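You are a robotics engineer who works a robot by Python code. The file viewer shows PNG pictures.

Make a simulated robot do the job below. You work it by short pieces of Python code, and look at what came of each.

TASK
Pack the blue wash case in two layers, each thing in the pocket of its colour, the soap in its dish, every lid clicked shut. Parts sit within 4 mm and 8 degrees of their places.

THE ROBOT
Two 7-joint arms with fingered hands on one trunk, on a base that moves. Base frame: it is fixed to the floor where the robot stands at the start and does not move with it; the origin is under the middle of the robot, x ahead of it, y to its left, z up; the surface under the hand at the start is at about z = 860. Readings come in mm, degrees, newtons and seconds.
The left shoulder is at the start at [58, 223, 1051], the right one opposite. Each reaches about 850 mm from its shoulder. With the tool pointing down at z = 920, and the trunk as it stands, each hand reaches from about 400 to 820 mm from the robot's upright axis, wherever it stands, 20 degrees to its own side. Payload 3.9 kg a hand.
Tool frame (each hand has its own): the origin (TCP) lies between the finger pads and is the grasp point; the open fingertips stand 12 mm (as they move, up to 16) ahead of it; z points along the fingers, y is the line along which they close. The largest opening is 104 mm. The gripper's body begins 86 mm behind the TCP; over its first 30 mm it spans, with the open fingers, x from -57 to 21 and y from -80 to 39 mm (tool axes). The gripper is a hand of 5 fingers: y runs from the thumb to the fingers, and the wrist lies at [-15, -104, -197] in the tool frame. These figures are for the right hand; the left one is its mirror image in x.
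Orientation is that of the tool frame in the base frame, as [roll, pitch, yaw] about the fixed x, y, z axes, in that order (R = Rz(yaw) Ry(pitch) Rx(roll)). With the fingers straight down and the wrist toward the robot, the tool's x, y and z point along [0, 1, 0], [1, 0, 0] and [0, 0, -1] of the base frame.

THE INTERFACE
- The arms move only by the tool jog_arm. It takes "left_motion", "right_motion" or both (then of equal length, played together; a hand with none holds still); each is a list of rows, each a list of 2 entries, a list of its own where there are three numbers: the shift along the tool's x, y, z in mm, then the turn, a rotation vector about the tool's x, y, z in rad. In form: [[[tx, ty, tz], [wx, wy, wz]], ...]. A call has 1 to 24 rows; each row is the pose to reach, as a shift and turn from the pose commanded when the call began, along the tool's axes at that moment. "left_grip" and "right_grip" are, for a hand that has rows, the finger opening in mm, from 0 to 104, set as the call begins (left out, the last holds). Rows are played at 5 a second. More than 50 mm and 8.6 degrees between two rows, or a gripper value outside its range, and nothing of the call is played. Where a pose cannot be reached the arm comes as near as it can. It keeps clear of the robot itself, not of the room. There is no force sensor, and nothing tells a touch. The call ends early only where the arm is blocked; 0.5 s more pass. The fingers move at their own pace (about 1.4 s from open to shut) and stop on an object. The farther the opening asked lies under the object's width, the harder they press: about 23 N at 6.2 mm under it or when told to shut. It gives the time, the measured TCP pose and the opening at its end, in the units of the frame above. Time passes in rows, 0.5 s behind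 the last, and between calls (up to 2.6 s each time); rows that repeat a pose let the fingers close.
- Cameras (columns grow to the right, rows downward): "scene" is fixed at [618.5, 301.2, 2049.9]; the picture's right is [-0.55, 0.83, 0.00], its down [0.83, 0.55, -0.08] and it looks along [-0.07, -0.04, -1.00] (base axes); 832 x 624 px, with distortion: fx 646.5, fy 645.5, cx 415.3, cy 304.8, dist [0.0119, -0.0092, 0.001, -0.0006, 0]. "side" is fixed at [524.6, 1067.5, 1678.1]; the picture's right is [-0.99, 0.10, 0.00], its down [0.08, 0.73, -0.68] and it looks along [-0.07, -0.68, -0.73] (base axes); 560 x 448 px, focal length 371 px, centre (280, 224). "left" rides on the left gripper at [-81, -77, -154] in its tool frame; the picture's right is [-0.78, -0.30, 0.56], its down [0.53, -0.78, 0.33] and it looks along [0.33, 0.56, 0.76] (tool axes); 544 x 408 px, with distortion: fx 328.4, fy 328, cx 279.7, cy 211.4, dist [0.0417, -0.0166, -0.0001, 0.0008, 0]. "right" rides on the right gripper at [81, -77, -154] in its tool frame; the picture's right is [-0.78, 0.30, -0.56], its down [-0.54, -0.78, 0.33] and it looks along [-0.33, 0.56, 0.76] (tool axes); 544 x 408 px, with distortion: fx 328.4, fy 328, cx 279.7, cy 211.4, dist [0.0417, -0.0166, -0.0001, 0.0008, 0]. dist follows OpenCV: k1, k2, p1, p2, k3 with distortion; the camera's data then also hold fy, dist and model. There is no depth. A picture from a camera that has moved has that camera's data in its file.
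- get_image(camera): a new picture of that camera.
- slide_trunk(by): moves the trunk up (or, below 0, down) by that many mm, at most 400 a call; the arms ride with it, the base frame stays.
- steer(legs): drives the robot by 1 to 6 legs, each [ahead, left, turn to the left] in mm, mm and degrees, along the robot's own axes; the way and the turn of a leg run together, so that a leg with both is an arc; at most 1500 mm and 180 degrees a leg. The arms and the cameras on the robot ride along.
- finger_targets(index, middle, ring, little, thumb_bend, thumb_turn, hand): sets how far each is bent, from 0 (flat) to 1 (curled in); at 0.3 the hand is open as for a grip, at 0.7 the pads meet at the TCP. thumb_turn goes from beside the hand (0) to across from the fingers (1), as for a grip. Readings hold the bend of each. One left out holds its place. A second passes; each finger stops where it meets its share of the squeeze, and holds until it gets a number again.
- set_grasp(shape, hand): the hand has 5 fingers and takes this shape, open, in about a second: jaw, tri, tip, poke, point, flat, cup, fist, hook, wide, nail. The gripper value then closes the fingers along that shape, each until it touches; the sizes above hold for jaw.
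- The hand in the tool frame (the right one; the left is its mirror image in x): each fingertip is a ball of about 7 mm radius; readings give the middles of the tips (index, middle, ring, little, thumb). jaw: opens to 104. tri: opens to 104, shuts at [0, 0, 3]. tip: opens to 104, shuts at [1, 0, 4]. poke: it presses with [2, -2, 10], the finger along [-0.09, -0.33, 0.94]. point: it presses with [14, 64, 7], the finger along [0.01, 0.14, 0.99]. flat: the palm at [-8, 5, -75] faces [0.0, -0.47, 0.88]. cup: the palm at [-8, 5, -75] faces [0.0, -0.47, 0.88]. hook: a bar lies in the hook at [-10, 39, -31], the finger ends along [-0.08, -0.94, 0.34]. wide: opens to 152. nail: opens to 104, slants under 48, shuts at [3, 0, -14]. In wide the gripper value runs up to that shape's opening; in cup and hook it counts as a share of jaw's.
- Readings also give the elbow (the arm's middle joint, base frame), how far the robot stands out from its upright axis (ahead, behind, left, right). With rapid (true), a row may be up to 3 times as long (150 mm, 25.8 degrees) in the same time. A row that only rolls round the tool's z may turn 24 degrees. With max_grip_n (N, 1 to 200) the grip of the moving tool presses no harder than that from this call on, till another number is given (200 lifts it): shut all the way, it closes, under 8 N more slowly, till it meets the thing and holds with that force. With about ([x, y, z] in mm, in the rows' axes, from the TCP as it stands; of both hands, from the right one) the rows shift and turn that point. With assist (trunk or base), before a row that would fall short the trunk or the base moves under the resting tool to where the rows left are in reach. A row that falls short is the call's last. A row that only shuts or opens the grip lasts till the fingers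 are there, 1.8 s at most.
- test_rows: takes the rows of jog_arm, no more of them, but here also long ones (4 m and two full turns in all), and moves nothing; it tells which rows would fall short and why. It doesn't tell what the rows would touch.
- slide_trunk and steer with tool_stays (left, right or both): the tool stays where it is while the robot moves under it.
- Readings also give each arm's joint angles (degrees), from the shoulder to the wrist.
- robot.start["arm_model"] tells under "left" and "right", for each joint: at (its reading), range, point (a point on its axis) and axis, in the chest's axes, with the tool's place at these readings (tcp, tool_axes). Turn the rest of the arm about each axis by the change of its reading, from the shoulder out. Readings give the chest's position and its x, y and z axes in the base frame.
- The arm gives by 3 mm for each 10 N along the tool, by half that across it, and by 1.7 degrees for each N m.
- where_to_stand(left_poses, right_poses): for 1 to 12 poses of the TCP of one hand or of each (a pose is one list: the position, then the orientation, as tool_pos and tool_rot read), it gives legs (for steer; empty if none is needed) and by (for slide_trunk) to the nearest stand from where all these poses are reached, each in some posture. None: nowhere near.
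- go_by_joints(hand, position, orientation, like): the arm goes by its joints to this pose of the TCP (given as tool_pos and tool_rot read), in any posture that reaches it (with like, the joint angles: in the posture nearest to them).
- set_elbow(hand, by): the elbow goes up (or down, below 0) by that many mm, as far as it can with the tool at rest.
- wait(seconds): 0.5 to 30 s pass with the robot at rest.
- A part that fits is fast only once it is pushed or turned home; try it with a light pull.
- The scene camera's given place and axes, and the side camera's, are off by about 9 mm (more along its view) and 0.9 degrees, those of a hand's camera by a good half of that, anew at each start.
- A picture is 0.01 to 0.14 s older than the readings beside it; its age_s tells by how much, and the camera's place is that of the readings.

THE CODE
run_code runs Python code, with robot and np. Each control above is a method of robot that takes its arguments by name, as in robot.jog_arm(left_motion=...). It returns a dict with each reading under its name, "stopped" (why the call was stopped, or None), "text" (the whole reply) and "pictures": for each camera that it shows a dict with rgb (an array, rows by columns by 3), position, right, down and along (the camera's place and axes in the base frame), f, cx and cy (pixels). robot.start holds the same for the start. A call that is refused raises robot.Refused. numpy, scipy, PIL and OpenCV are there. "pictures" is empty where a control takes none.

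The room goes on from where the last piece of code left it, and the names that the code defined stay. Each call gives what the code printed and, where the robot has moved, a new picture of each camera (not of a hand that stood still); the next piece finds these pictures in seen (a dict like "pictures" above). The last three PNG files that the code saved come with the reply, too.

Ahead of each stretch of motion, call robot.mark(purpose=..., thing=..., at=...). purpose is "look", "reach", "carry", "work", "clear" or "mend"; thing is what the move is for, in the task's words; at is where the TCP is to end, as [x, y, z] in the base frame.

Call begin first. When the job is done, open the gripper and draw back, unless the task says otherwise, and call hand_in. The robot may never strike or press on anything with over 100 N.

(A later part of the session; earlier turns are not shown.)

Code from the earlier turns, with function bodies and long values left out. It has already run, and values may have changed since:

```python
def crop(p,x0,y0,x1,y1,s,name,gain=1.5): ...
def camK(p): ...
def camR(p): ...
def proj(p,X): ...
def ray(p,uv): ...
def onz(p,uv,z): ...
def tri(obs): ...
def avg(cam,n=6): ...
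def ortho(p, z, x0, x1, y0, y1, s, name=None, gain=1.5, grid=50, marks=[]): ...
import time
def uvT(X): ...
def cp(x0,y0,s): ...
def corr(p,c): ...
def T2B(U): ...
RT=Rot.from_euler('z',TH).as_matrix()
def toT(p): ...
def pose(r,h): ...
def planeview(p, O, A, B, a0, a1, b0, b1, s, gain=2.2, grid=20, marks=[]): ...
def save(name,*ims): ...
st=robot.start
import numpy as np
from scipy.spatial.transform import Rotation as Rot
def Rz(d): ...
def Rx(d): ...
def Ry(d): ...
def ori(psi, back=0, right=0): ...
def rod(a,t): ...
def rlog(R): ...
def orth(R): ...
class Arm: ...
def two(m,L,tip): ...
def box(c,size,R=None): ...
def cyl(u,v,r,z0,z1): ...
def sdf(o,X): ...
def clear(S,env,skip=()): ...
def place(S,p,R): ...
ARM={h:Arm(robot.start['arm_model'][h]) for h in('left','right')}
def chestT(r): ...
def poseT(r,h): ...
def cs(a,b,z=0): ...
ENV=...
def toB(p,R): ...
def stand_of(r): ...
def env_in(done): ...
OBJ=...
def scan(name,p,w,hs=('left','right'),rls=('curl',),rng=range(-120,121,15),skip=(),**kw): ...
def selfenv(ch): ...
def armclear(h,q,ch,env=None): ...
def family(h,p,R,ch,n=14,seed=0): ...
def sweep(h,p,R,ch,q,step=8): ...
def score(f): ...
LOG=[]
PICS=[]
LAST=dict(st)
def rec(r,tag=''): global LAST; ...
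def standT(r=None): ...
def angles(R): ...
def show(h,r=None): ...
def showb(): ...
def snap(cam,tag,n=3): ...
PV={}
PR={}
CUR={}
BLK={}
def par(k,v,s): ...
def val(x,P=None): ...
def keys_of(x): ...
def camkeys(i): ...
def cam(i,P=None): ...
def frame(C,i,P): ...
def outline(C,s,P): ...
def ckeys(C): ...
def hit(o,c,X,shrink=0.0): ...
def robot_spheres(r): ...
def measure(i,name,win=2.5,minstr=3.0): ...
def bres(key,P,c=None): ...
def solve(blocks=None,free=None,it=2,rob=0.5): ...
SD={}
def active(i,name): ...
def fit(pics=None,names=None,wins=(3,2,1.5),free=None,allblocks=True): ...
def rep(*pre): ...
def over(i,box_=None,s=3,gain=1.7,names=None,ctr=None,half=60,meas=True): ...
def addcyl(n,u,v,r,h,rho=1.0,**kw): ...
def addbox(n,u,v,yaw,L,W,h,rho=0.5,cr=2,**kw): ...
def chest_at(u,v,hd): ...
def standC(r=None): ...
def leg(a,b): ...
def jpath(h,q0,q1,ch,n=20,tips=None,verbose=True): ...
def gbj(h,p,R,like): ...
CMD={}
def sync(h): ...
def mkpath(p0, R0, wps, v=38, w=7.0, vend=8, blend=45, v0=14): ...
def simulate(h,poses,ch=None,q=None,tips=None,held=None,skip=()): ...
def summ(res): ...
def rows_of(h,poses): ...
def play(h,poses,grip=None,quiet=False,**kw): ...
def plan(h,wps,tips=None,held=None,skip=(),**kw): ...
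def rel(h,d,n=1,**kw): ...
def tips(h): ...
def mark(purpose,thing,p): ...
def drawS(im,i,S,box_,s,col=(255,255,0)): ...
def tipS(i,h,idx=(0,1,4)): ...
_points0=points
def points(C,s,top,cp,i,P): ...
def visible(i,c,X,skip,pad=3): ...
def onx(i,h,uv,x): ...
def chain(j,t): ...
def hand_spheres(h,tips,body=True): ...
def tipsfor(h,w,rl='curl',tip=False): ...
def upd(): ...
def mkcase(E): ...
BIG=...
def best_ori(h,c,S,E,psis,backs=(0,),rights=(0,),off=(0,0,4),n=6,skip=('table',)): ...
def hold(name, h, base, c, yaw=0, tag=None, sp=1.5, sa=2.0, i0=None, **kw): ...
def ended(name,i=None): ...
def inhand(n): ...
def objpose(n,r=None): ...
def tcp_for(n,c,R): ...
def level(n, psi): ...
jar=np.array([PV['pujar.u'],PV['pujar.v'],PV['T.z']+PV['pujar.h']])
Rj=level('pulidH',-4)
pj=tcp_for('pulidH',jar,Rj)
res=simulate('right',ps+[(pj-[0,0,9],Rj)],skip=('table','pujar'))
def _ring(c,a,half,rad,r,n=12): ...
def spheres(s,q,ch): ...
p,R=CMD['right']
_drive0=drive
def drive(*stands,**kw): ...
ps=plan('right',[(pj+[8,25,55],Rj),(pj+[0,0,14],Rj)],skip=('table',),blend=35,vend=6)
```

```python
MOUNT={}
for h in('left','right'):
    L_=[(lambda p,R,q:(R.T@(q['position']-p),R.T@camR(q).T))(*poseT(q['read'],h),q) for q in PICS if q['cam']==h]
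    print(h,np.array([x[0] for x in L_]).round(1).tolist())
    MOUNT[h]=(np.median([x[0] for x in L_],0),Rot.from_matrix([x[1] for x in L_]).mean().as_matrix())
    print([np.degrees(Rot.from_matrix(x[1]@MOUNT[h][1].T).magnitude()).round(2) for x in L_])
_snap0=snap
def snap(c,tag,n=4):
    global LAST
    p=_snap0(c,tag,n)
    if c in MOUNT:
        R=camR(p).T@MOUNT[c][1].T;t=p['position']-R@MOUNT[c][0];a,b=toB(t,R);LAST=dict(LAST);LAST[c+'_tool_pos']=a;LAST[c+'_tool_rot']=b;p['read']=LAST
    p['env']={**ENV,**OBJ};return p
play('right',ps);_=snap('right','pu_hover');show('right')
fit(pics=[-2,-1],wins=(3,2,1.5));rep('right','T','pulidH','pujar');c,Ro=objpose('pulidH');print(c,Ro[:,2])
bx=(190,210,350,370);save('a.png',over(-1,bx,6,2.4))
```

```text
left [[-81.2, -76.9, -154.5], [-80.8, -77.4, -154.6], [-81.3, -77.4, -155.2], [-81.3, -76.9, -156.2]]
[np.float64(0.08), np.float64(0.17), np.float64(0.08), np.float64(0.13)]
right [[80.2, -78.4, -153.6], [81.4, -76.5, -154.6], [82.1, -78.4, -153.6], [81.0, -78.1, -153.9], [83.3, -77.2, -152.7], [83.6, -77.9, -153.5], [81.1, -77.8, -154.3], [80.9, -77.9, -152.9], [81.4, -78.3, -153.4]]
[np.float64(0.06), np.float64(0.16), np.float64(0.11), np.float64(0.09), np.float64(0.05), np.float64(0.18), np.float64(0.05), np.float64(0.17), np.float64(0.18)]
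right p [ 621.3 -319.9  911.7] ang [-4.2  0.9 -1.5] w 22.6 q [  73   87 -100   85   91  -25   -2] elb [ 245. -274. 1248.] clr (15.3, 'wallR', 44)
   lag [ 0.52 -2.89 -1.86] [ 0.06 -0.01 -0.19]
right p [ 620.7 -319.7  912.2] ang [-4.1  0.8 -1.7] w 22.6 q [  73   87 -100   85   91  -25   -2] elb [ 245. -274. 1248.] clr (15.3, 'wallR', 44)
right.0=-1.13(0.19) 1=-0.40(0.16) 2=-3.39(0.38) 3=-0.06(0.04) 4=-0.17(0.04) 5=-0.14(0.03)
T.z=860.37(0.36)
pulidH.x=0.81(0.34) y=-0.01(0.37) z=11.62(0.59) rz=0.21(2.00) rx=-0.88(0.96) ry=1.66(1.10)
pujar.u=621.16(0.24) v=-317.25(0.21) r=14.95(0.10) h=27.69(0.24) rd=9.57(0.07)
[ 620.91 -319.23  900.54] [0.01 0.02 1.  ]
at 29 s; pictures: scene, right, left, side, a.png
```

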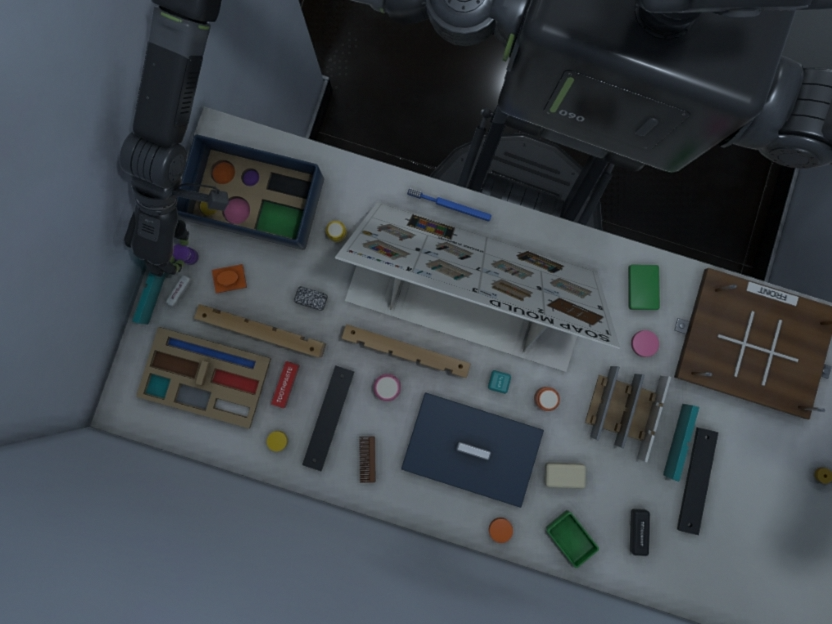

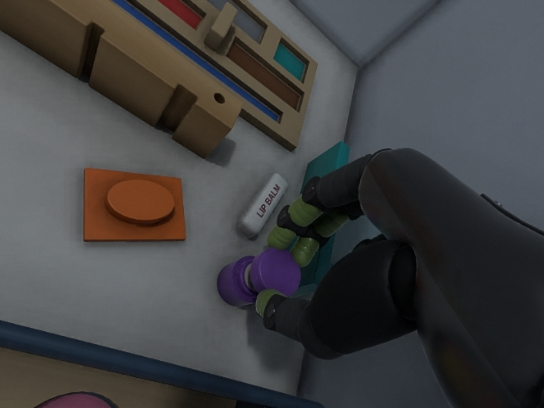

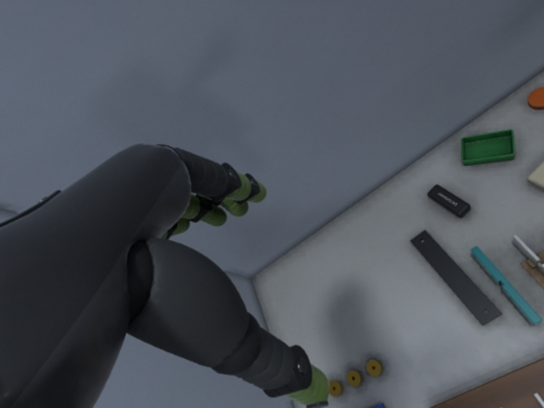

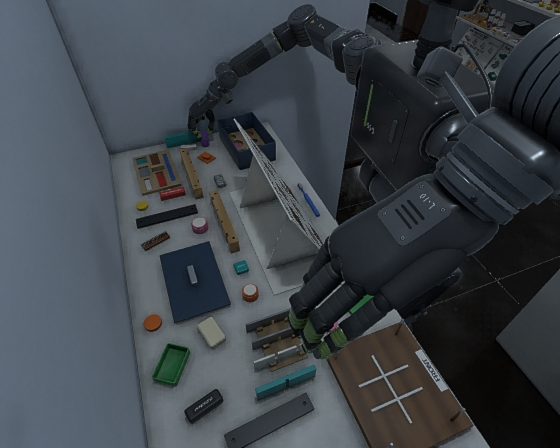

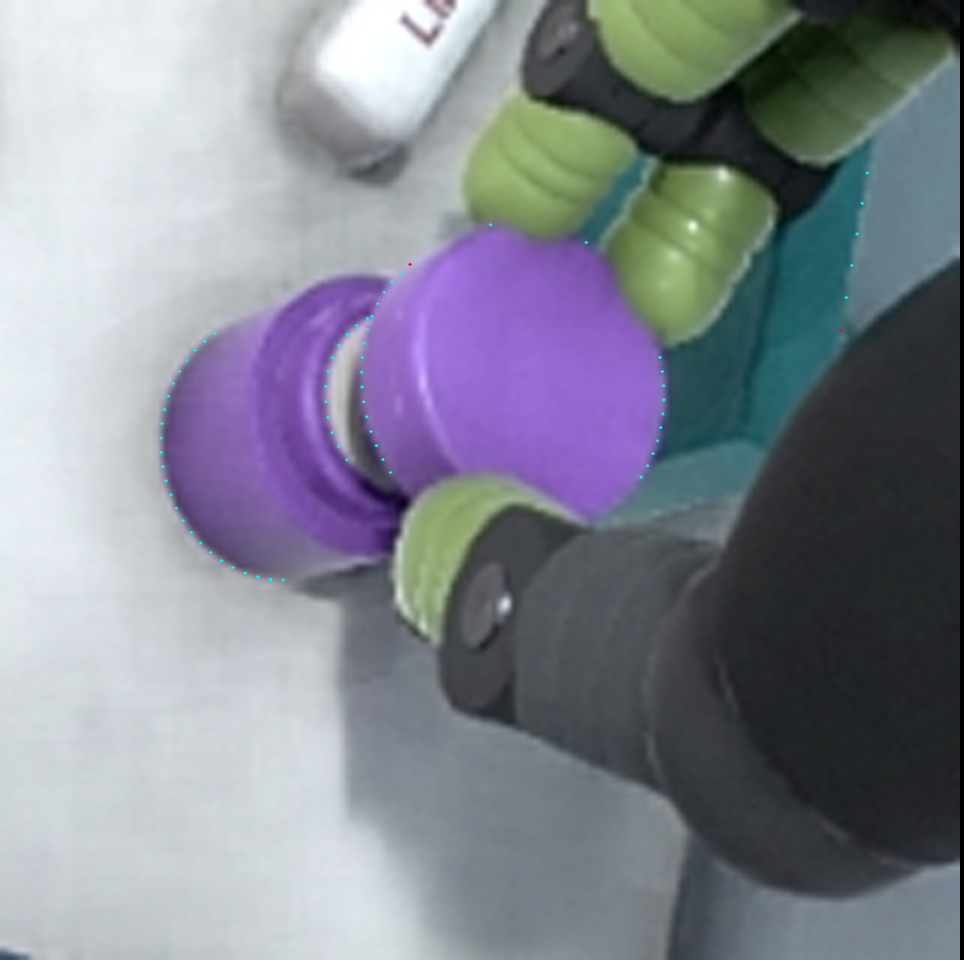

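```python
MOUNT['right']=(np.array([81,-77.4,-154.1]),MOUNT['right'][1]);MOUNT['left']=(np.array([-81,-77.4,-154.1]),MOUNT['left'][1])
def toolpose(i,h,P=None):
    P=P or PV;i=i%len(PICS);p=PICS[i]
    if p['cam']!=h:return poseT(p['read'],h)
    c=corr(p,np.array([P[k] for k in camkeys(i)[6:]]));R=camR(c).T@MOUNT[h][1].T;return c['position']-R@MOUNT[h][0],R
_frame0=frame
def frame(C,i,P):
    F=C.get('fr')
    if F is not None and F[0]=='tool':
        p,R=toolpose(i,F[1],P);return p+R@np.array([val(k,P) for k in F[3:6]]),R@F[2]@Rz(val(F[6],P))@Rx(val(F[7],P))@Ry(val(F[8],P))
    return _frame0(C,i,P)
def points(C,s,top,cp,i,P):
    if 'ball' not in C:return _points0(C,s,top,cp,i,P)
    h,j=C['ball'];r=PICS[i]['read'];p,R=toolpose(i,h,P);t=np.array(r[h+'_fingertips'][j]);c=p+R@t
    d=c-cp;n=np.linalg.norm(d);d=d/n;ax=R@np.array([0,-0.35 if t[1]<45 else 0.1,1.]);a=ax-d*(ax@d);a/=np.linalg.norm(a);b=np.cross(d,a)
    th=(s-np.pi)*0.42;M=np.cos(th)[:,None]*a+np.sin(th)[:,None]*b;T=np.cross(d,M)
    return c+M*P['tip.r'],T,M
def camkeys(i):
    p=PICS[i];ks=[f"{p['cam']}.{j}" for j in range(6)]
    if p['cam'] in('left','right'):
        for j in range(6):
            k=f'pic{i}.{j}'
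            if k not in PV:par(k,0,0.45 if j<3 else 0.08)
            ks.append(k)
    return ks
for k in PR:
    if k.startswith('pic') and k[-1] in'012':PR[k]=(0,0.45)
def solve(blocks=None,free=None,it=2,rob=0.5):
    blocks=[b for b in(blocks if blocks is not None else list(BLK)) if b in BLK]
    rig=lambda b:CUR[b[1]].get('fr',('',))[0]=='tool' and CUR[b[1]]['fr'][1]==PICS[b[0]]['cam']
    dep={b:[k for k in camkeys(b[0])[:6 if rig(b) else 12]+ckeys(CUR[b[1]]) if free is None or free(k)] for b in blocks}
    ks=list(dict.fromkeys(k for b in blocks for k in dep[b]));ix={k:j for j,k in enumerate(ks)}
    if not ks:return
    for _ in range(it):
        Hm=np.diag([1/PR[k][1]**2 for k in ks]);g=np.array([(PV[k]-PR[k][0])/PR[k][1]**2 for k in ks]);cc={}
        for b in blocks:
            i=b[0]
            if not dep[b]:continue
            if i not in cc:
                cc[i]=[cam(i)]
                for k in camkeys(i)[:6]:
                    PV[k]+=.01;cc[i].append(cam(i));PV[k]-=.01
            r=bres(b,PV,cc[i][0]);J=[];ck=camkeys(i);cj={}
            for k in dep[b]:
                if k in ck:
                    j=ck.index(k)%6
                    if j not in cj:cj[j]=(bres(b,PV,cc[i][1+j])-r)/.01
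                    J.append(cj[j])
                else:
                    PV[k]+=.01;J.append((bres(b,PV,cc[i][0])-r)/.01);PV[k]-=.01
            J=np.array(J).T;w=1/BLK[b]['sig']**2/(1+(r/rob)**2);id_=[ix[k] for k in dep[b]]
            Hm[np.ix_(id_,id_)]+=J.T@(J*w[:,None]);g[id_]+=J.T@(w*r)
        d=np.linalg.solve(Hm,-g)
        for k,x in zip(ks,d):PV[k]+=x
    SD.update(dict(zip(ks,np.sqrt(np.diag(np.linalg.inv(Hm))))))
def lastpic(h): return max(i for i,p in enumerate(PICS) if p['cam']==h)
def cur(h): return toolpose(lastpic(h),h)
def objpose(n):
    p,R=cur(CUR[n]['fr'][1]);o,Ro=inhand(n);return p+R@o,R@Ro
def resync(h): CMD[h]=cur(h)
# tray pockets, for calibration and later use
par('tr.u',821,3);par('tr.v',-223,3);par('tr.yaw',1.6,2);par('tr.h',8.5,2);TF=('pl','tr.u','tr.v','tr.yaw')
for b in[b for b in BLK if b[1]=='tray']:BLK.pop(b)
CUR['tray']=dict(fr=TF,u=0,v=0,L=par('tr.L',129,2),W=par('tr.W',209,2),z0='T.z',z1=('T.z','tr.h'),mode='topfar',own=('tray',),cr=2,lw=0.3)
for k,(a,b,L,W) in dict(brush=(-45,0,15,163),paste=(-8,55.5,27,83),comb=(-7,-55.5,30,83),balm=(37.5,65,20,63),pumice=(38.5,-7,36,60),floss=(38,-73,39,39)).items():
    CUR['Q'+k]=dict(fr=TF,u=par(f'Q{k}.a',a,3),v=par(f'Q{k}.b',b,3),L=par(f'Q{k}.L',L,2),W=par(f'Q{k}.W',W,2),z1=('T.z','tr.h'),mode='topnear',own=('tray',),lw=0.4,sig=0.4)
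    CUR['Q'+k+'_r']={**CUR['Q'+k],'mode':'topfar','cams':('left','right'),'lw':1,'pol':(-1,-1,-1)}
t0=time.time();fit(wins=(2.5,1.5));print(time.time()-t0);upd()
rep('right','T','pulidH','pujar','tr','Qbrush','Qpaste','Qcomb','Qbalm','Qpumice','Qfloss');c,Ro=objpose('pulidH');print(c,Ro[:,2])
print(np.array([[PV[f'pic{i}.{j}'] for j in range(6)] for i,p in enumerate(PICS) if p['cam']=='right']))
tips('right')
save('a.png',over(-1,(60,0,360,200),3,2.2),over(-2,(180,100,400,300),3,2.2))
```

```text
7.614812135696411
right.0=-2.14(0.20) 1=-0.31(0.17) 2=-3.31(0.49) 3=-0.05(0.04) 4=-0.19(0.04) 5=-0.23(0.05)
T.z=860.13(0.48)
pulidH.x=1.14(0.35) y=0.05(0.39) z=11.50(0.60) rz=0.03(2.00) rx=-0.78(0.99) ry=1.59(1.06)
pujar.u=620.43(0.39) v=-316.09(0.38) r=14.94(0.10) h=27.57(0.23) rd=9.51(0.07)
tr.u=819.32(0.42) v=-221.79(0.83) yaw=1.43(0.06) h=9.82(0.15) L=129.76(0.30) W=208.36(1.51)
Qbrush.a=-44.62(0.16) b=0.18(0.77) L=15.73(0.12) W=163.00(0.32)
Qpaste.a=-7.63(0.17) b=56.30(0.76) L=27.02(0.14) W=82.95(0.24)
Qcomb.a=-7.59(0.18) b=-55.83(0.77) L=31.13(0.18) W=82.88(0.33)
Qbalm.a=38.71(0.19) b=64.29(0.77) L=18.61(0.22) W=63.26(0.34)
Qpumice.a=38.60(0.19) b=-7.77(0.76) L=35.00(0.22) W=59.29(0.22)
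Qfloss.a=37.66(0.24) b=-73.82(0.76) L=39.17(0.34) W=39.01(0.23)
[ 620.21 -318.06  899.93] [0.01 0.01 1.  ]
[[-0.37 -0.54  0.01 -0.06  0.08 -0.02]
 [-0.44  0.14 -0.2   0.03  0.09 -0.  ]
 [-0.19  0.05  0.82  0.04 -0.01 -0.01]
 [ 0.76  0.18 -0.31 -0.03 -0.1   0.01]
 [ 0.62  0.55 -0.69  0.04 -0.13  0.04]
 [ 0.56  0.36  0.97  0.01 -0.06  0.1 ]
 [ 0.01 -0.37  0.5  -0.    0.02 -0.06]
 [-0.02  0.22 -0.49  0.    0.03  0.02]
 [ 0.28 -0.91 -0.31 -0.1  -0.1   0.  ]
 [-0.28 -0.03 -0.19  0.03  0.05 -0.08]]
right bend [0.61, 0.62, 1.0, 1.0, 0.61, 1.0] tips [[8.3, 19.3, 3.9], [-9.5, 18.1, 2.3], [-24.6, -4.0, -65.6], [-36.3, -6.6, -70.8], [1.8, -18.5, 3.3]] w 22.6
at 29 s; pictures: a.png
```

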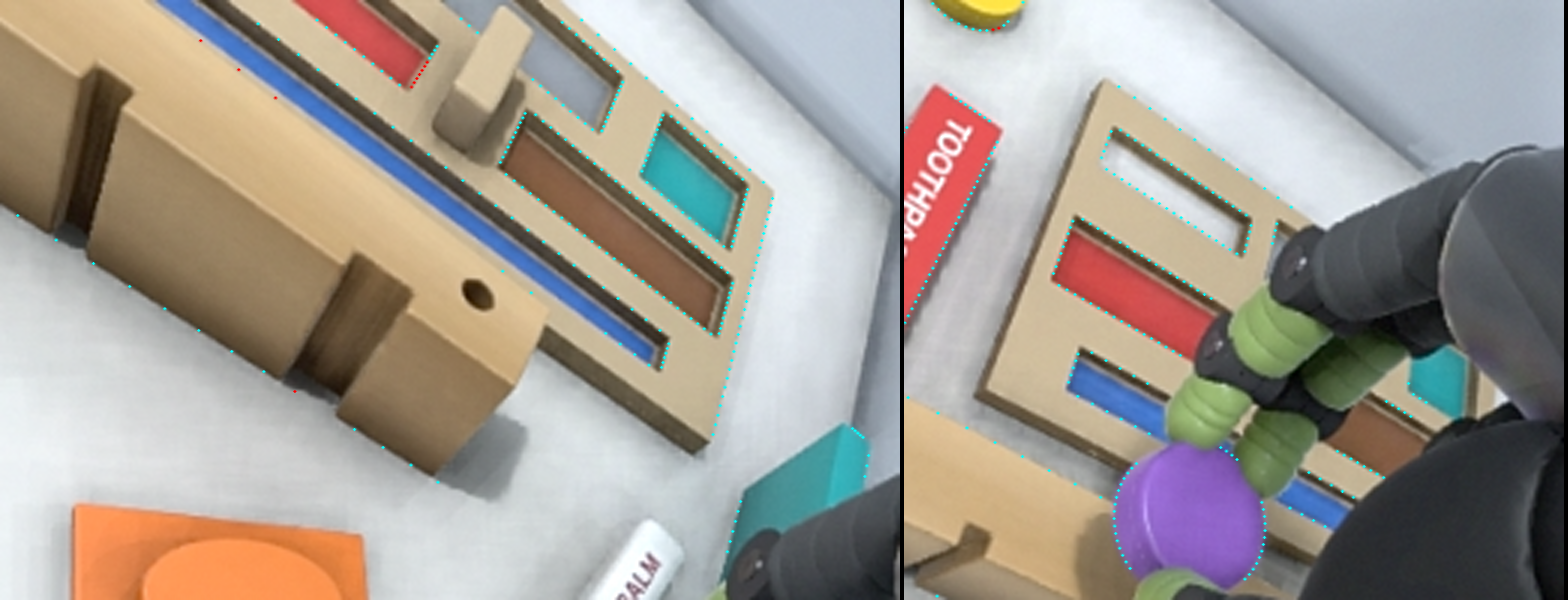

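```python
def jartop(k): return np.array([PV[k+'.u'],PV[k+'.v'],PV['T.z']+PV[k+'.h']])
c,Ro=objpose('pulidH');d=jartop('pujar')+[0,0,1.5]-c;print(d)
p,R=CMD['right'];play('right',[(p+d*[f2,f2,f],R) for f,f2 in((.35,.8),(.75,1),(1,1))]);_=snap('right','pu_low')
CUR['pujar_d']['t']=(0,len(PICS)-1)
fit(pics=[-1],wins=(2,1.5));rep('pulidH','pujar');c,Ro=objpose('pulidH');print(c,Ro[:,2],jartop('pujar')-c,cur('right')[0]-CMD['right'][0])
bx=(210,220,330,340);save('a.png',over(-1,bx,7,2.6))
```

```text
[  0.22   1.97 -10.73]
right p [ 619.6 -318.4  902.6] ang [-4.2  0.9 -1.5] w 22.6 q [  72   86 -101   84   90  -23   -1] elb [ 249. -274. 1245.] clr (17.5, 'wallR', 44)
   lag [-1.34 -3.34 -0.23] [ 0.06 -0.01 -0.19]
pulidH.x=1.11(0.33) y=0.05(0.38) z=11.48(0.58) rz=-0.14(1.99) rx=-1.26(0.91) ry=1.84(0.97)
pujar.u=620.33(0.37) v=-315.90(0.36) r=14.92(0.08) h=27.59(0.22) rd=9.51(0.07)
[ 619.83 -315.69  889.93] [0.01 0.02 1.  ] [ 0.5  -0.21 -2.24] [-1.41 -1.38 -1.39]
at 30 s; pictures: scene, right, side, a.png
```

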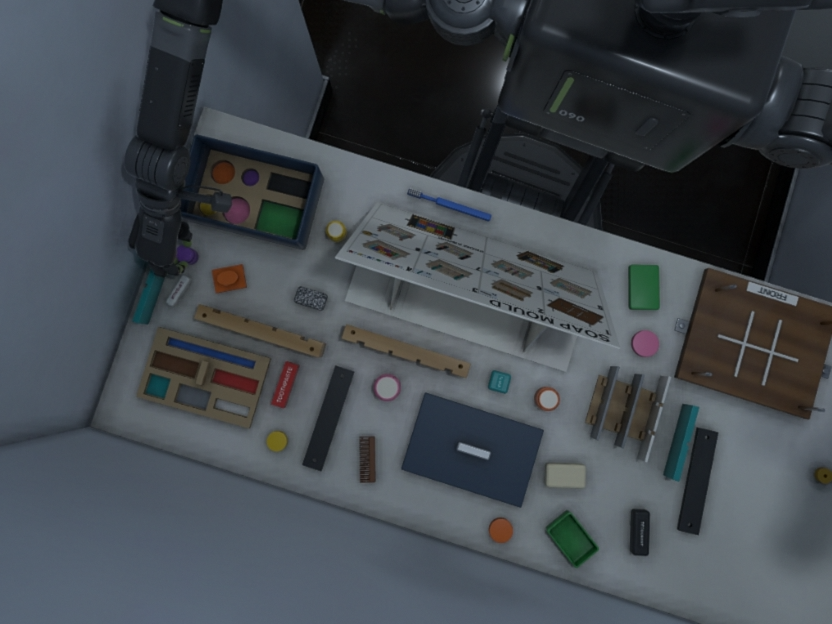

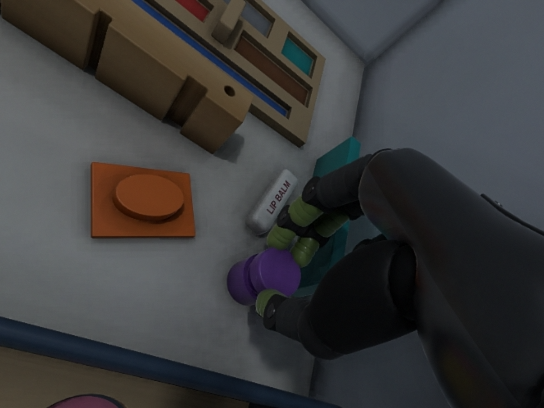

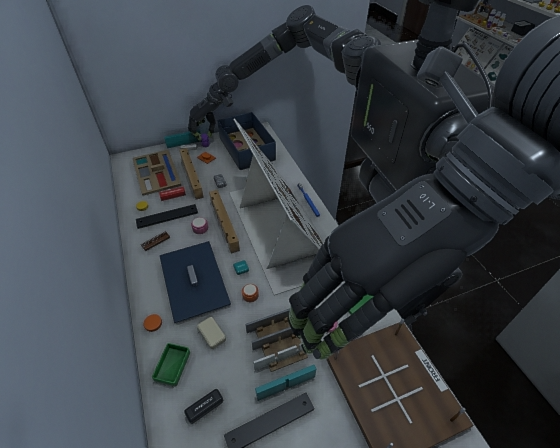

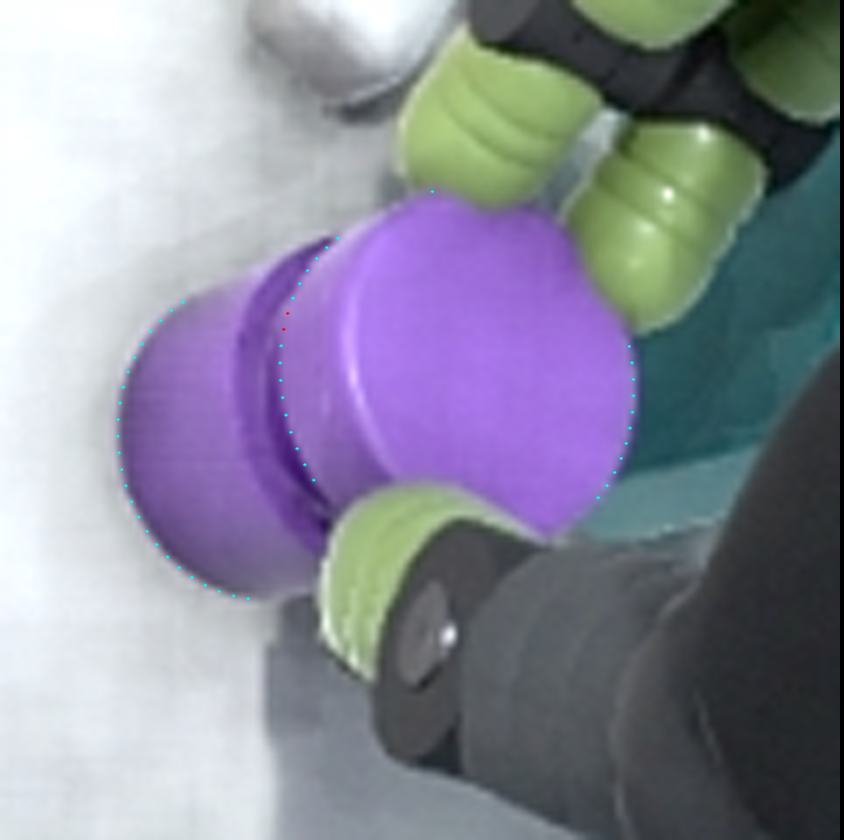

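```python
mark('work','purple lid',cur('right')[0]-[0,0,7])
z0=cur('right')[0].copy();p,R=CMD['right']
play('right',[(p+[0.5,-0.2,-z],R) for z in(2.5,5,7,9,10.5,11.5)]);_=snap('right','pu_press');tips('right')
ended('pulidH',len(PICS)-1);o,Ro=inhand('pulidH');pp,RR=poseT(LAST,'right');hold('pulid','right',CUR['pulid'],pp+RR@o,tag='pulidH2')
fit(pics=[-1],wins=(3,2,1.5));rep('pulidH2','pujar');c,Ro=objpose('pulidH2');print(c,Ro[:,2],jartop('pujar')-c,cur('right')[0]-z0)
bx=(210,220,330,340);save('a.png',over(-1,bx,7,2.6))
```

```text
right p [ 620.5 -316.2  895.4] ang [-4.2  1.1 -1.5] w 22.5 q [  70   86 -101   83   91  -22   -1] elb [ 256. -273. 1241.] clr (19.3, 'wallR', 44)
   lag [-0.99 -0.89  4.07] [ 0.04 -0.21 -0.18]
right bend [0.62, 0.62, 1.0, 1.0, 0.61, 1.0] tips [[9.5, 18.0, 2.9], [-9.5, 18.1, 2.3], [-24.6, -4.0, -65.6], [-36.3, -6.6, -70.8], [-0.3, -17.8, 2.7]] w 22.5
pulidH2.x=0.70(0.55) y=0.24(0.53) z=11.43(0.85) rz=0.01(2.00) rx=-0.55(1.51) ry=-0.23(1.81)
pujar.u=620.43(0.36) v=-316.01(0.34) r=14.90(0.08) h=27.61(0.22) rd=9.50(0.07)
[ 621.38 -316.04  882.12] [-0.    0.01  1.  ] [-0.95  0.03  5.57] [ 1.34  0.08 -7.88]
at 31 s; pictures: scene, right, side, a.png
```

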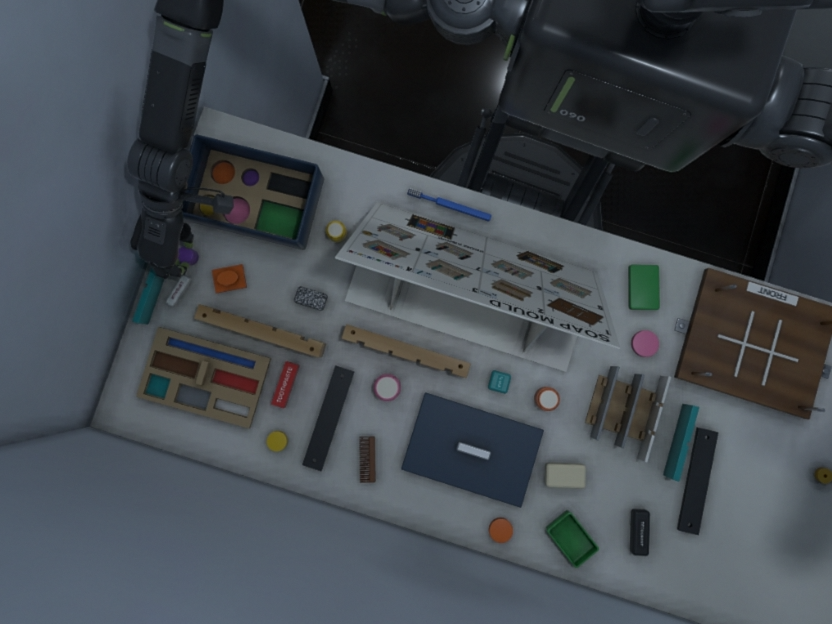

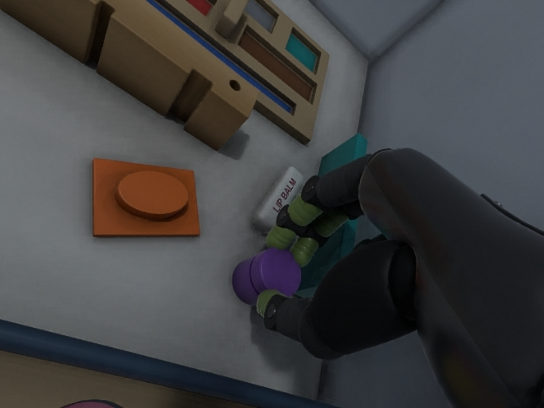

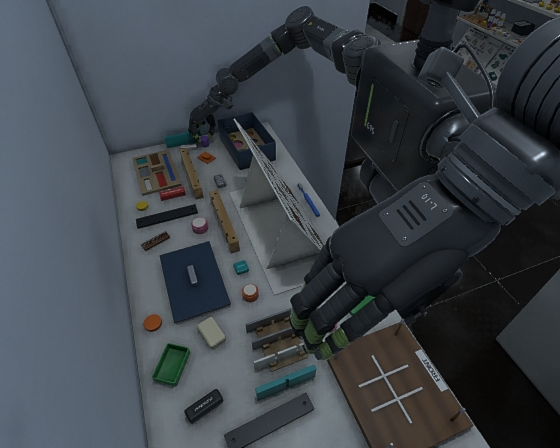

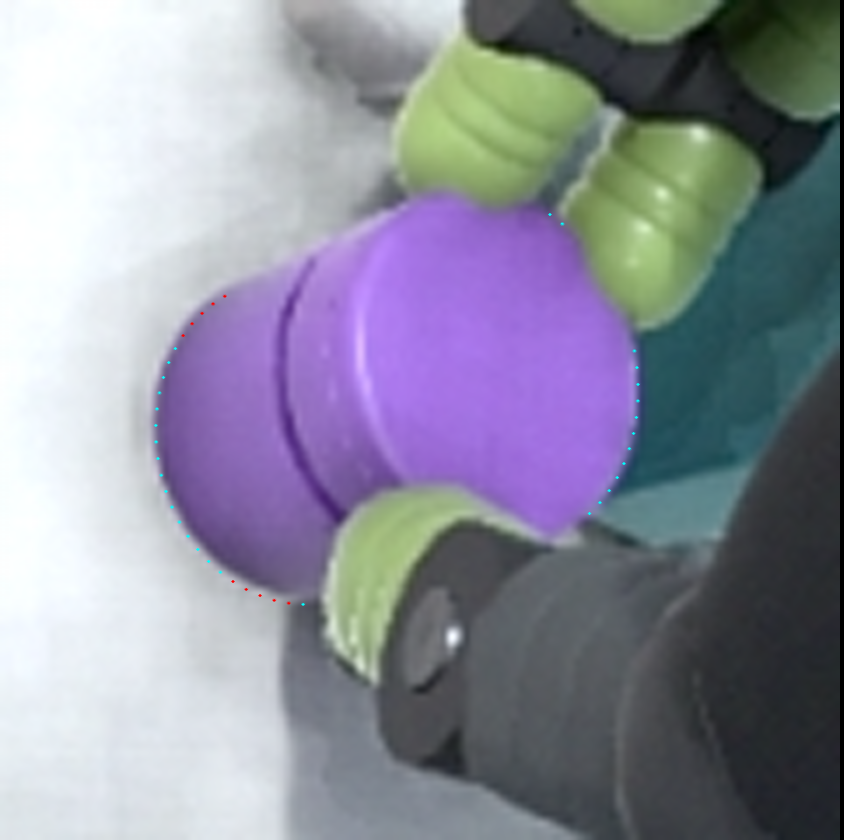

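```python
ended('pujar',len(PICS)-1);BLK.pop((len(PICS)-1,'pujar'),None)
p,R=CMD['right'];play('right',[(p+[0,0,-z],R) for z in(2,4)]);_=snap('right','pu_press2');tips('right')
CUR['pulidH2']['t']=(len(PICS)-2,len(PICS)-1)
fit(pics=[-1],wins=(2,1.5));print(cur('right')[0]-z0)
bx=(220,230,320,330);save('a.png',over(-2,bx,7,2.6,names=[]),over(-1,bx,7,2.6,names=[]))
```

```text
right p [ 621.8 -315.8  892. ] ang [-4.2  1.3 -1.7] w 22.5 q [  70   85 -101   83   91  -21   -1] elb [ 256. -271. 1244.] clr (19.7, 'wallR', 44)
   lag [ 0.36 -0.55  4.67] [-0.17 -0.4  -0.18]
right bend [0.62, 0.63, 1.0, 1.0, 0.62, 1.0] tips [[9.5, 18.0, 2.9], [-7.8, 16.7, 2.8], [-24.6, -4.0, -65.6], [-36.3, -6.6, -70.8], [-0.8, -19.7, 2.6]] w 22.5
[ 1.3   0.45 -9.49]
at 32 s; pictures: scene, side, a.png
```

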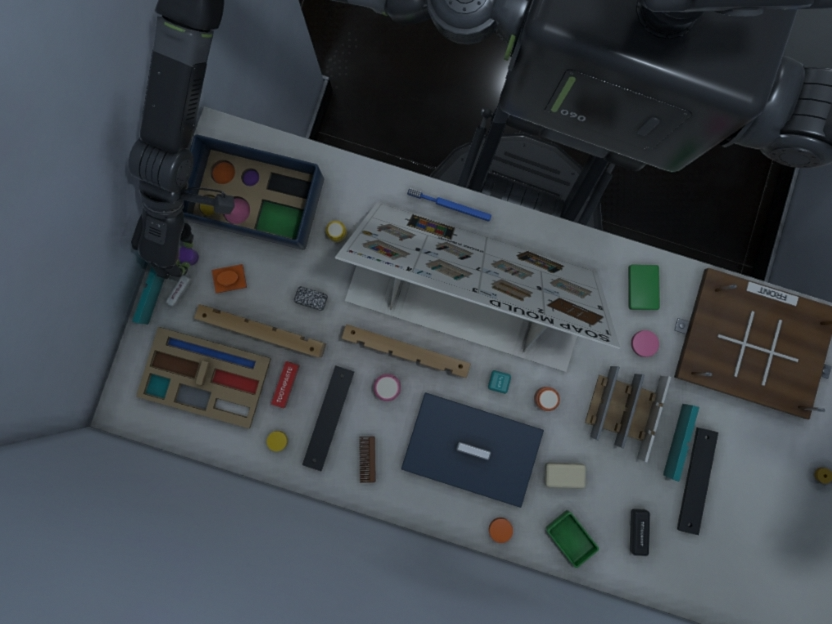

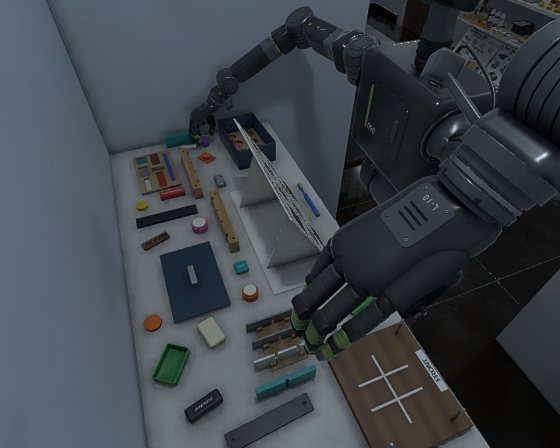

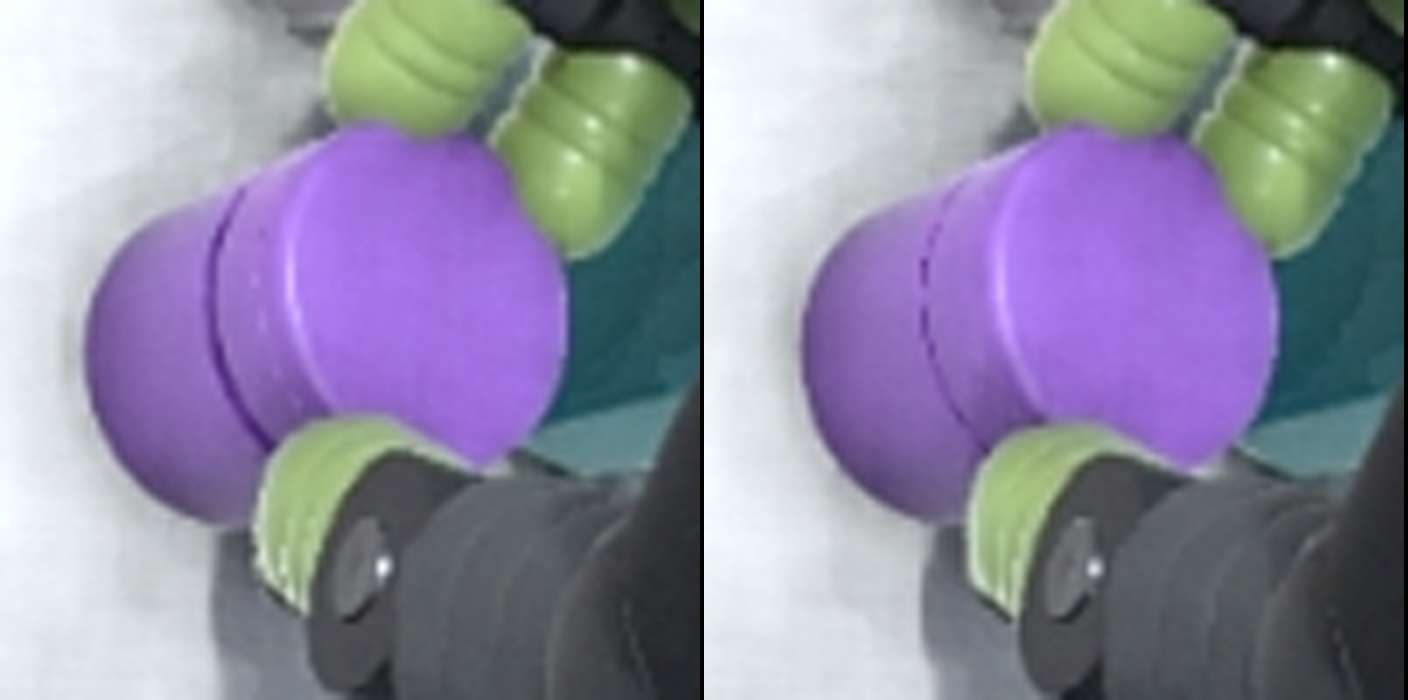

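```python
OBJ.pop('pujar');rep('case','Ppu','Py','Ppi','Po')
def pocket(k,z=None): return cs(PV[f'P{k}.a'],PV[f'P{k}.b'],PV['T.z']+4 if z is None else z)
def pocket_search(h,k,S,Hj,rj,psis,tilts=(0,4,8),E=None,n=8,pen=0.25):
    E=E or{**ENV,**OBJ};out=[]
    for ps in psis:
        for tilt in tilts:
            for az in(range(0,360,30) if tilt else[0]):
                b,rt=tilt*np.cos(np.radians(az)),tilt*np.sin(np.radians(az));R=ori(ps,b,rt)
                piv=pocket(k)+[0,0,rj*np.sin(np.radians(tilt))+5];p=piv-R[:,2]*(Hj-5)
                out.append((clear(place(S,p,R),E,('table',)),ps,tilt,round(b,1),round(rt,1)))
    out.sort(key=lambda o:-o[0][0]+pen*o[2]);seen_=set();res=[]
    for o in out:
        if o[1] not in seen_:seen_.add(o[1]);res.append(o)
    return res[:n]
print(*pocket_search('right','pu',hand_spheres('right',tipsfor('right',31)),32,15,range(-100,71,10)),sep='\n')
```

```text
case.u=483.25(0.32) v=-235.33(0.36) yaw=3.02(0.05) L=141.62(0.19) W=221.30(0.35) h=77.56(0.37) zi=14.00(0.23) zf=4.00(2.00)
Ppu.a=-34.30(0.13) b=-17.77(0.22) r=16.29(0.09)
Py.a=34.04(0.22) b=-77.73(0.44) r=19.27(0.32)
Ppi.a=31.05(0.13) b=-26.40(0.21) r=25.34(0.11)
Po.a=-31.24(0.14) b=-68.62(0.23) r=22.16(0.08)
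((10.4, 'case_near', 41), 70, 4, np.float64(-2.0), np.float64(3.5))
((9.6, 'case_near', 41), 60, 8, np.float64(-4.0), np.float64(6.9))
((5.9, 'case_near', 33), -50, 8, np.float64(-4.0), np.float64(-6.9))
((5.7, 'case_near', 43), -40, 8, np.float64(-6.9), np.float64(-4.0))
((4.6, 'case_near', 41), 50, 8, np.float64(-4.0), np.float64(6.9))
((3.3, 'case_near', 33), -60, 8, np.float64(-4.0), np.float64(-6.9))
((2.1, 'case_near', 33), -70, 8, np.float64(-0.0), np.float64(-8.0))
((2.0, 'case_near', 42), -30, 8, np.float64(-6.9), np.float64(-4.0))
at 32 s; pictures: none, as the robot has not moved
```

```python
resync('right');lagz=6.3  # commanded pose lies below the measured one while pressing
p,R=cur('right');CMD['right']=(z0+[0.5,-0.2,-15.5],R)
def disc(r,z,rs=3,n=12): return np.array([[(r-rs)*np.cos(t),(r-rs)*np.sin(t),z-rs,rs] for t in np.arange(n)*2*np.pi/n])
Rp=ori(-45,-5,-5);pp=pocket('pu')+[0,0,15*np.sin(np.radians(7))+5]-Rp[:,2]*27
ps=plan('right',[(p+[0,4,20],R),(p+[-10,25,100],ori(-10,0,-3)),(pp+[10,0,95],Rp),(pp+[0,0,30],Rp)],skip=('table',),held=disc(15,32),blend=35,vend=8)
for r_ in simulate('right',ps+[(pp+[0,0,z],Rp) for z in(20,10,0)],skip=('table','case_insert'),held=disc(15,32)):print(r_['q'].round(),round(r_['m']),r_['arm'],r_['hand'],r_['held'][:2])
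mark('carry','purple jar',pp)
play('right',[(p+[0,0,z],R) for z in(0,6,14)]);_=snap('right','pu_pull');tips('right')
fit(pics=[-1],wins=(2,1.5));print(cur('right')[0]-CMD['right'][0])
save('a.png',over(-1,bx,7,2.6,names=[]))
```

```text
rows 13 ikerr 0.0 margin 16 arm (23.5, 'wallR', 0) hand (10.1, 'case_near', 12) held (17.8, 'case_near', 12) other 336 qend [  75  107 -106  126   38  -58   81]
[  71.   86. -101.   84.   89.  -22.    1.] 46 (23.5, 'wallR', 44) (15.1, 'case_far', 40) (18.0, 'tealR')
[ 74.  88. -99.  89.  83. -27.   7.] 48 (30.7, 'wallR', 42) (21.2, 'case_far', 42) (23.5, 'tealR')
[ 77.  91. -96.  95.  76. -34.  15.] 49 (40.1, 'wallR', 23) (32.2, 'wallR', 46) (40.4, 'tealR')
[ 79.  94. -94. 100.  71. -41.  23.] 44 (40.6, 'wallR', 23) (40.2, 'wallR', 46) (36.1, 'case_far')
[ 79.  97. -93. 106.  65. -46.  33.] 38 (42.2, 'wallR', 23) (44.3, 'case_far', 45) (25.6, 'case_far')
[ 79. 100. -93. 112.  59. -50.  44.] 32 (45.1, 'wallR', 23) (45.5, 'case_far', 17) (21.5, 'case_far')
[ 79. 103. -94. 118.  55. -55.  53.] 26 (48.7, 'wallR', 23) (43.1, 'case_far', 8) (24.8, 'case_far')
[ 79. 106. -94. 123.  52. -60.  61.] 21 (53.0, 'wallR', 23) (51.4, 'case_far', 8) (44.7, 'case_far')
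[ 79. 109. -95. 127.  50. -64.  68.] 17 (57.4, 'wallR', 23) (59.7, 'case_near', 45) (47.3, 'case_near')
[ 77. 109. -99. 128.  46. -64.  74.] 16 (58.2, 'wallR', 23) (36.0, 'case_near', 45) (26.0, 'case_near')
[  76.  108. -103.  127.   42.  -61.   78.] 17 (56.0, 'wallR', 23) (19.2, 'case_near', 45) (21.0, 'case_near')
[  76.  108. -105.  127.   39.  -59.   80.] 17 (54.4, 'wallR', 23) (13.4, 'case_near', 44) (18.9, 'case_near')
[  75.  107. -106.  126.   38.  -58.   81.] 18 (53.5, 'wallR', 23) (10.1, 'case_near', 43) (17.8, 'case_near')
[  75.  106. -108.  125.   36.  -57.   83.] 19 (51.8, 'wallR', 23) (9.2, 'case_near', 43) (17.8, 'case_near')
[  74.  105. -110.  124.   34.  -56.   85.] 20 (50.1, 'wallR', 23) (9.0, 'case_near', 42) (17.8, 'case_near')
[  74.  104. -111.  123.   32.  -55.   87.] 21 (48.4, 'wallR', 23) (8.8, 'case_near', 41) (17.8, 'case_near')
right p [ 620.4 -316.8  906.5] ang [-4.1  0.9 -1.8] w 22.7 q [  71   87 -100   85   90  -24    0] elb [ 249. -276. 1246.] clr (20.5, 'wallR', 44)
   lag [-0.44 -0.77  0.55] [-0.12  0.34  0.13]
right bend [0.61, 0.62, 1.0, 1.0, 0.61, 1.0] tips [[7.8, 18.7, 3.9], [-9.2, 17.3, 3.0], [-24.7, -3.9, -66.5], [-36.3, -6.6, -70.8], [1.9, -17.6, 3.0]] w 22.7
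[ 1.11 -0.39 -0.76]
at 33 s; pictures: scene, right, side, a.png
```

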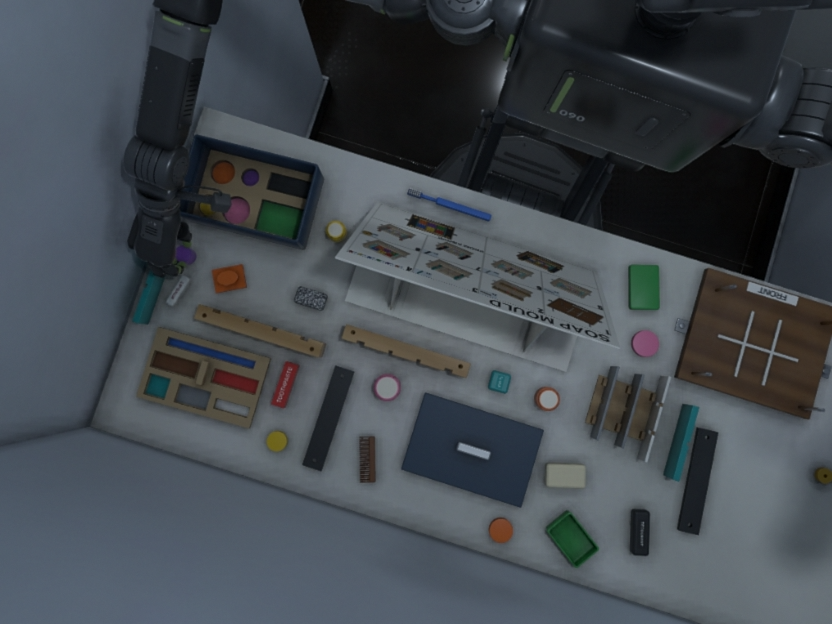

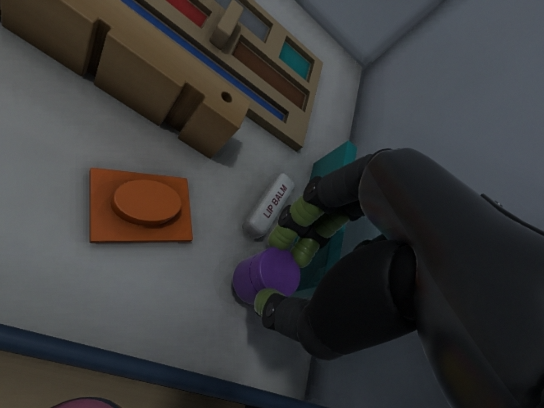

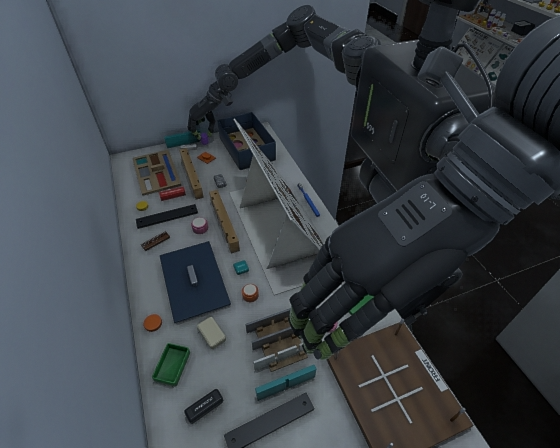

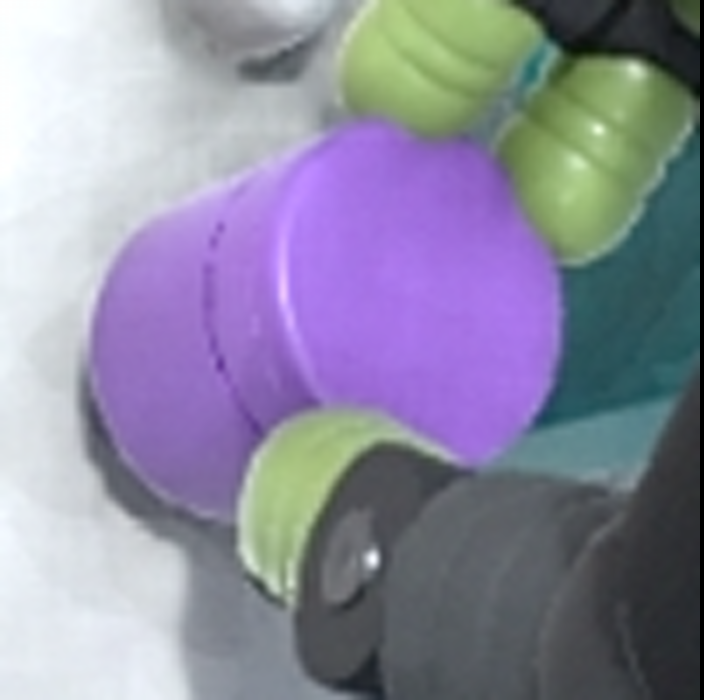

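```python
par('puC.h',31.0,0.7);pc,Rc=cur('right');o,Ro=inhand('pulidH2')
hold('puC','right',dict(r='pulid.r',rho=1.0,own=()),pc+Rc@o-[0,0,20.4],sp=1.0,sa=2)
fit(pics=[-1],names=['puCH'],wins=(2,1.5));rep('puCH','puC');print(objpose('puCH')[1][:,2])
def lean(n,psi,back,right):
    # tool orientation with heading psi in which the held thing leans by these angles
    return ori(psi,back,right)@ori(psi).T@level(n,psi)
Rp=lean('puCH',-45,-3.5,-3.5);pp=tcp_for('puCH',pocket('pu')+[0,0,1.3],Rp)
ps=plan('right',[(pc+[-6,20,85],ori(-10,0,-3)),(pp+[10,0,95],Rp),(pp+[0,0,24],Rp)],skip=('table',),held=disc(15,32),blend=35,vend=7)
play('right',ps);_=snap('right','pu_pock');tips('right')
fit(pics=[-1],wins=(3,2,1.5));rep('right','T','case','Ppu','Py','Ppi','Po','Pg','Pk','puCH');c,Ro=objpose('puCH');print(c,Ro[:,2],pocket('pu')-c)
save('a.png',over(-1,(60,60,400,408),3.6,2.6))
```

```text
puCH.x=1.58(0.33) y=-0.42(0.37) z=32.69(0.84) rz=-0.01(2.00) rx=-0.07(1.26) ry=0.50(1.41)
puC.h=31.64(0.42)
[0.01 0.   1.  ]
rows 12 ikerr 0.0 margin 14 arm (27.0, 'wallR', 0) hand (10.4, 'case_near', 11) held (14.9, 'case_insert', 11) other 336 qend [  75  107 -109  128   31  -58   86]
right p [ 453.5 -257.1  924.2] ang [-44.8  -2.5  -5.2] w 22.5 q [  78  108 -110  127   32  -58   84] elb [ 131. -258. 1273.] clr (53.0, 'wallR', 23)
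   lag [ 1.33 -1.98  2.14] [0.15 0.33 0.09]
right bend [0.62, 0.62, 1.0, 1.0, 0.61, 1.0] tips [[8.8, 18.9, 3.0], [-8.5, 17.8, 3.5], [-24.7, -3.9, -66.5], [-36.3, -6.6, -70.8], [1.0, -19.6, 2.1]] w 22.5
right.0=-2.04(0.18) 1=-0.32(0.15) 2=-3.57(0.43) 3=-0.04(0.03) 4=-0.16(0.03) 5=-0.24(0.04)
T.z=860.40(0.42)
case.u=483.11(0.27) v=-235.09(0.32) yaw=3.06(0.05) L=141.37(0.16) W=221.06(0.30) h=78.48(0.25) zi=14.06(0.20) zf=4.00(2.00)
Ppu.a=-34.01(0.09) b=-17.62(0.17) r=16.37(0.05)
Py.a=33.96(0.10) b=-77.66(0.20) r=19.36(0.06)
Ppi.a=30.89(0.07) b=-26.58(0.16) r=25.46(0.04)
Po.a=-31.10(0.13) b=-68.54(0.20) r=22.16(0.08)
Pg.a=27.89(0.07) b=56.77(0.96) L=57.13(0.08) W=86.03(1.90)
Pk.a=-36.17(0.08) b=56.24(0.16) L=33.05(0.08) W=80.96(0.13)
puCH.x=1.81(0.33) y=-0.51(0.34) z=32.80(0.84) rz=-0.02(2.00) rx=0.05(1.20) ry=0.15(1.05)
[ 450.81 -255.43  889.93] [ 0.09 -0.    1.  ] [ -0.47   0.72 -25.52]
at 36 s; pictures: scene, right, side, a.png
```

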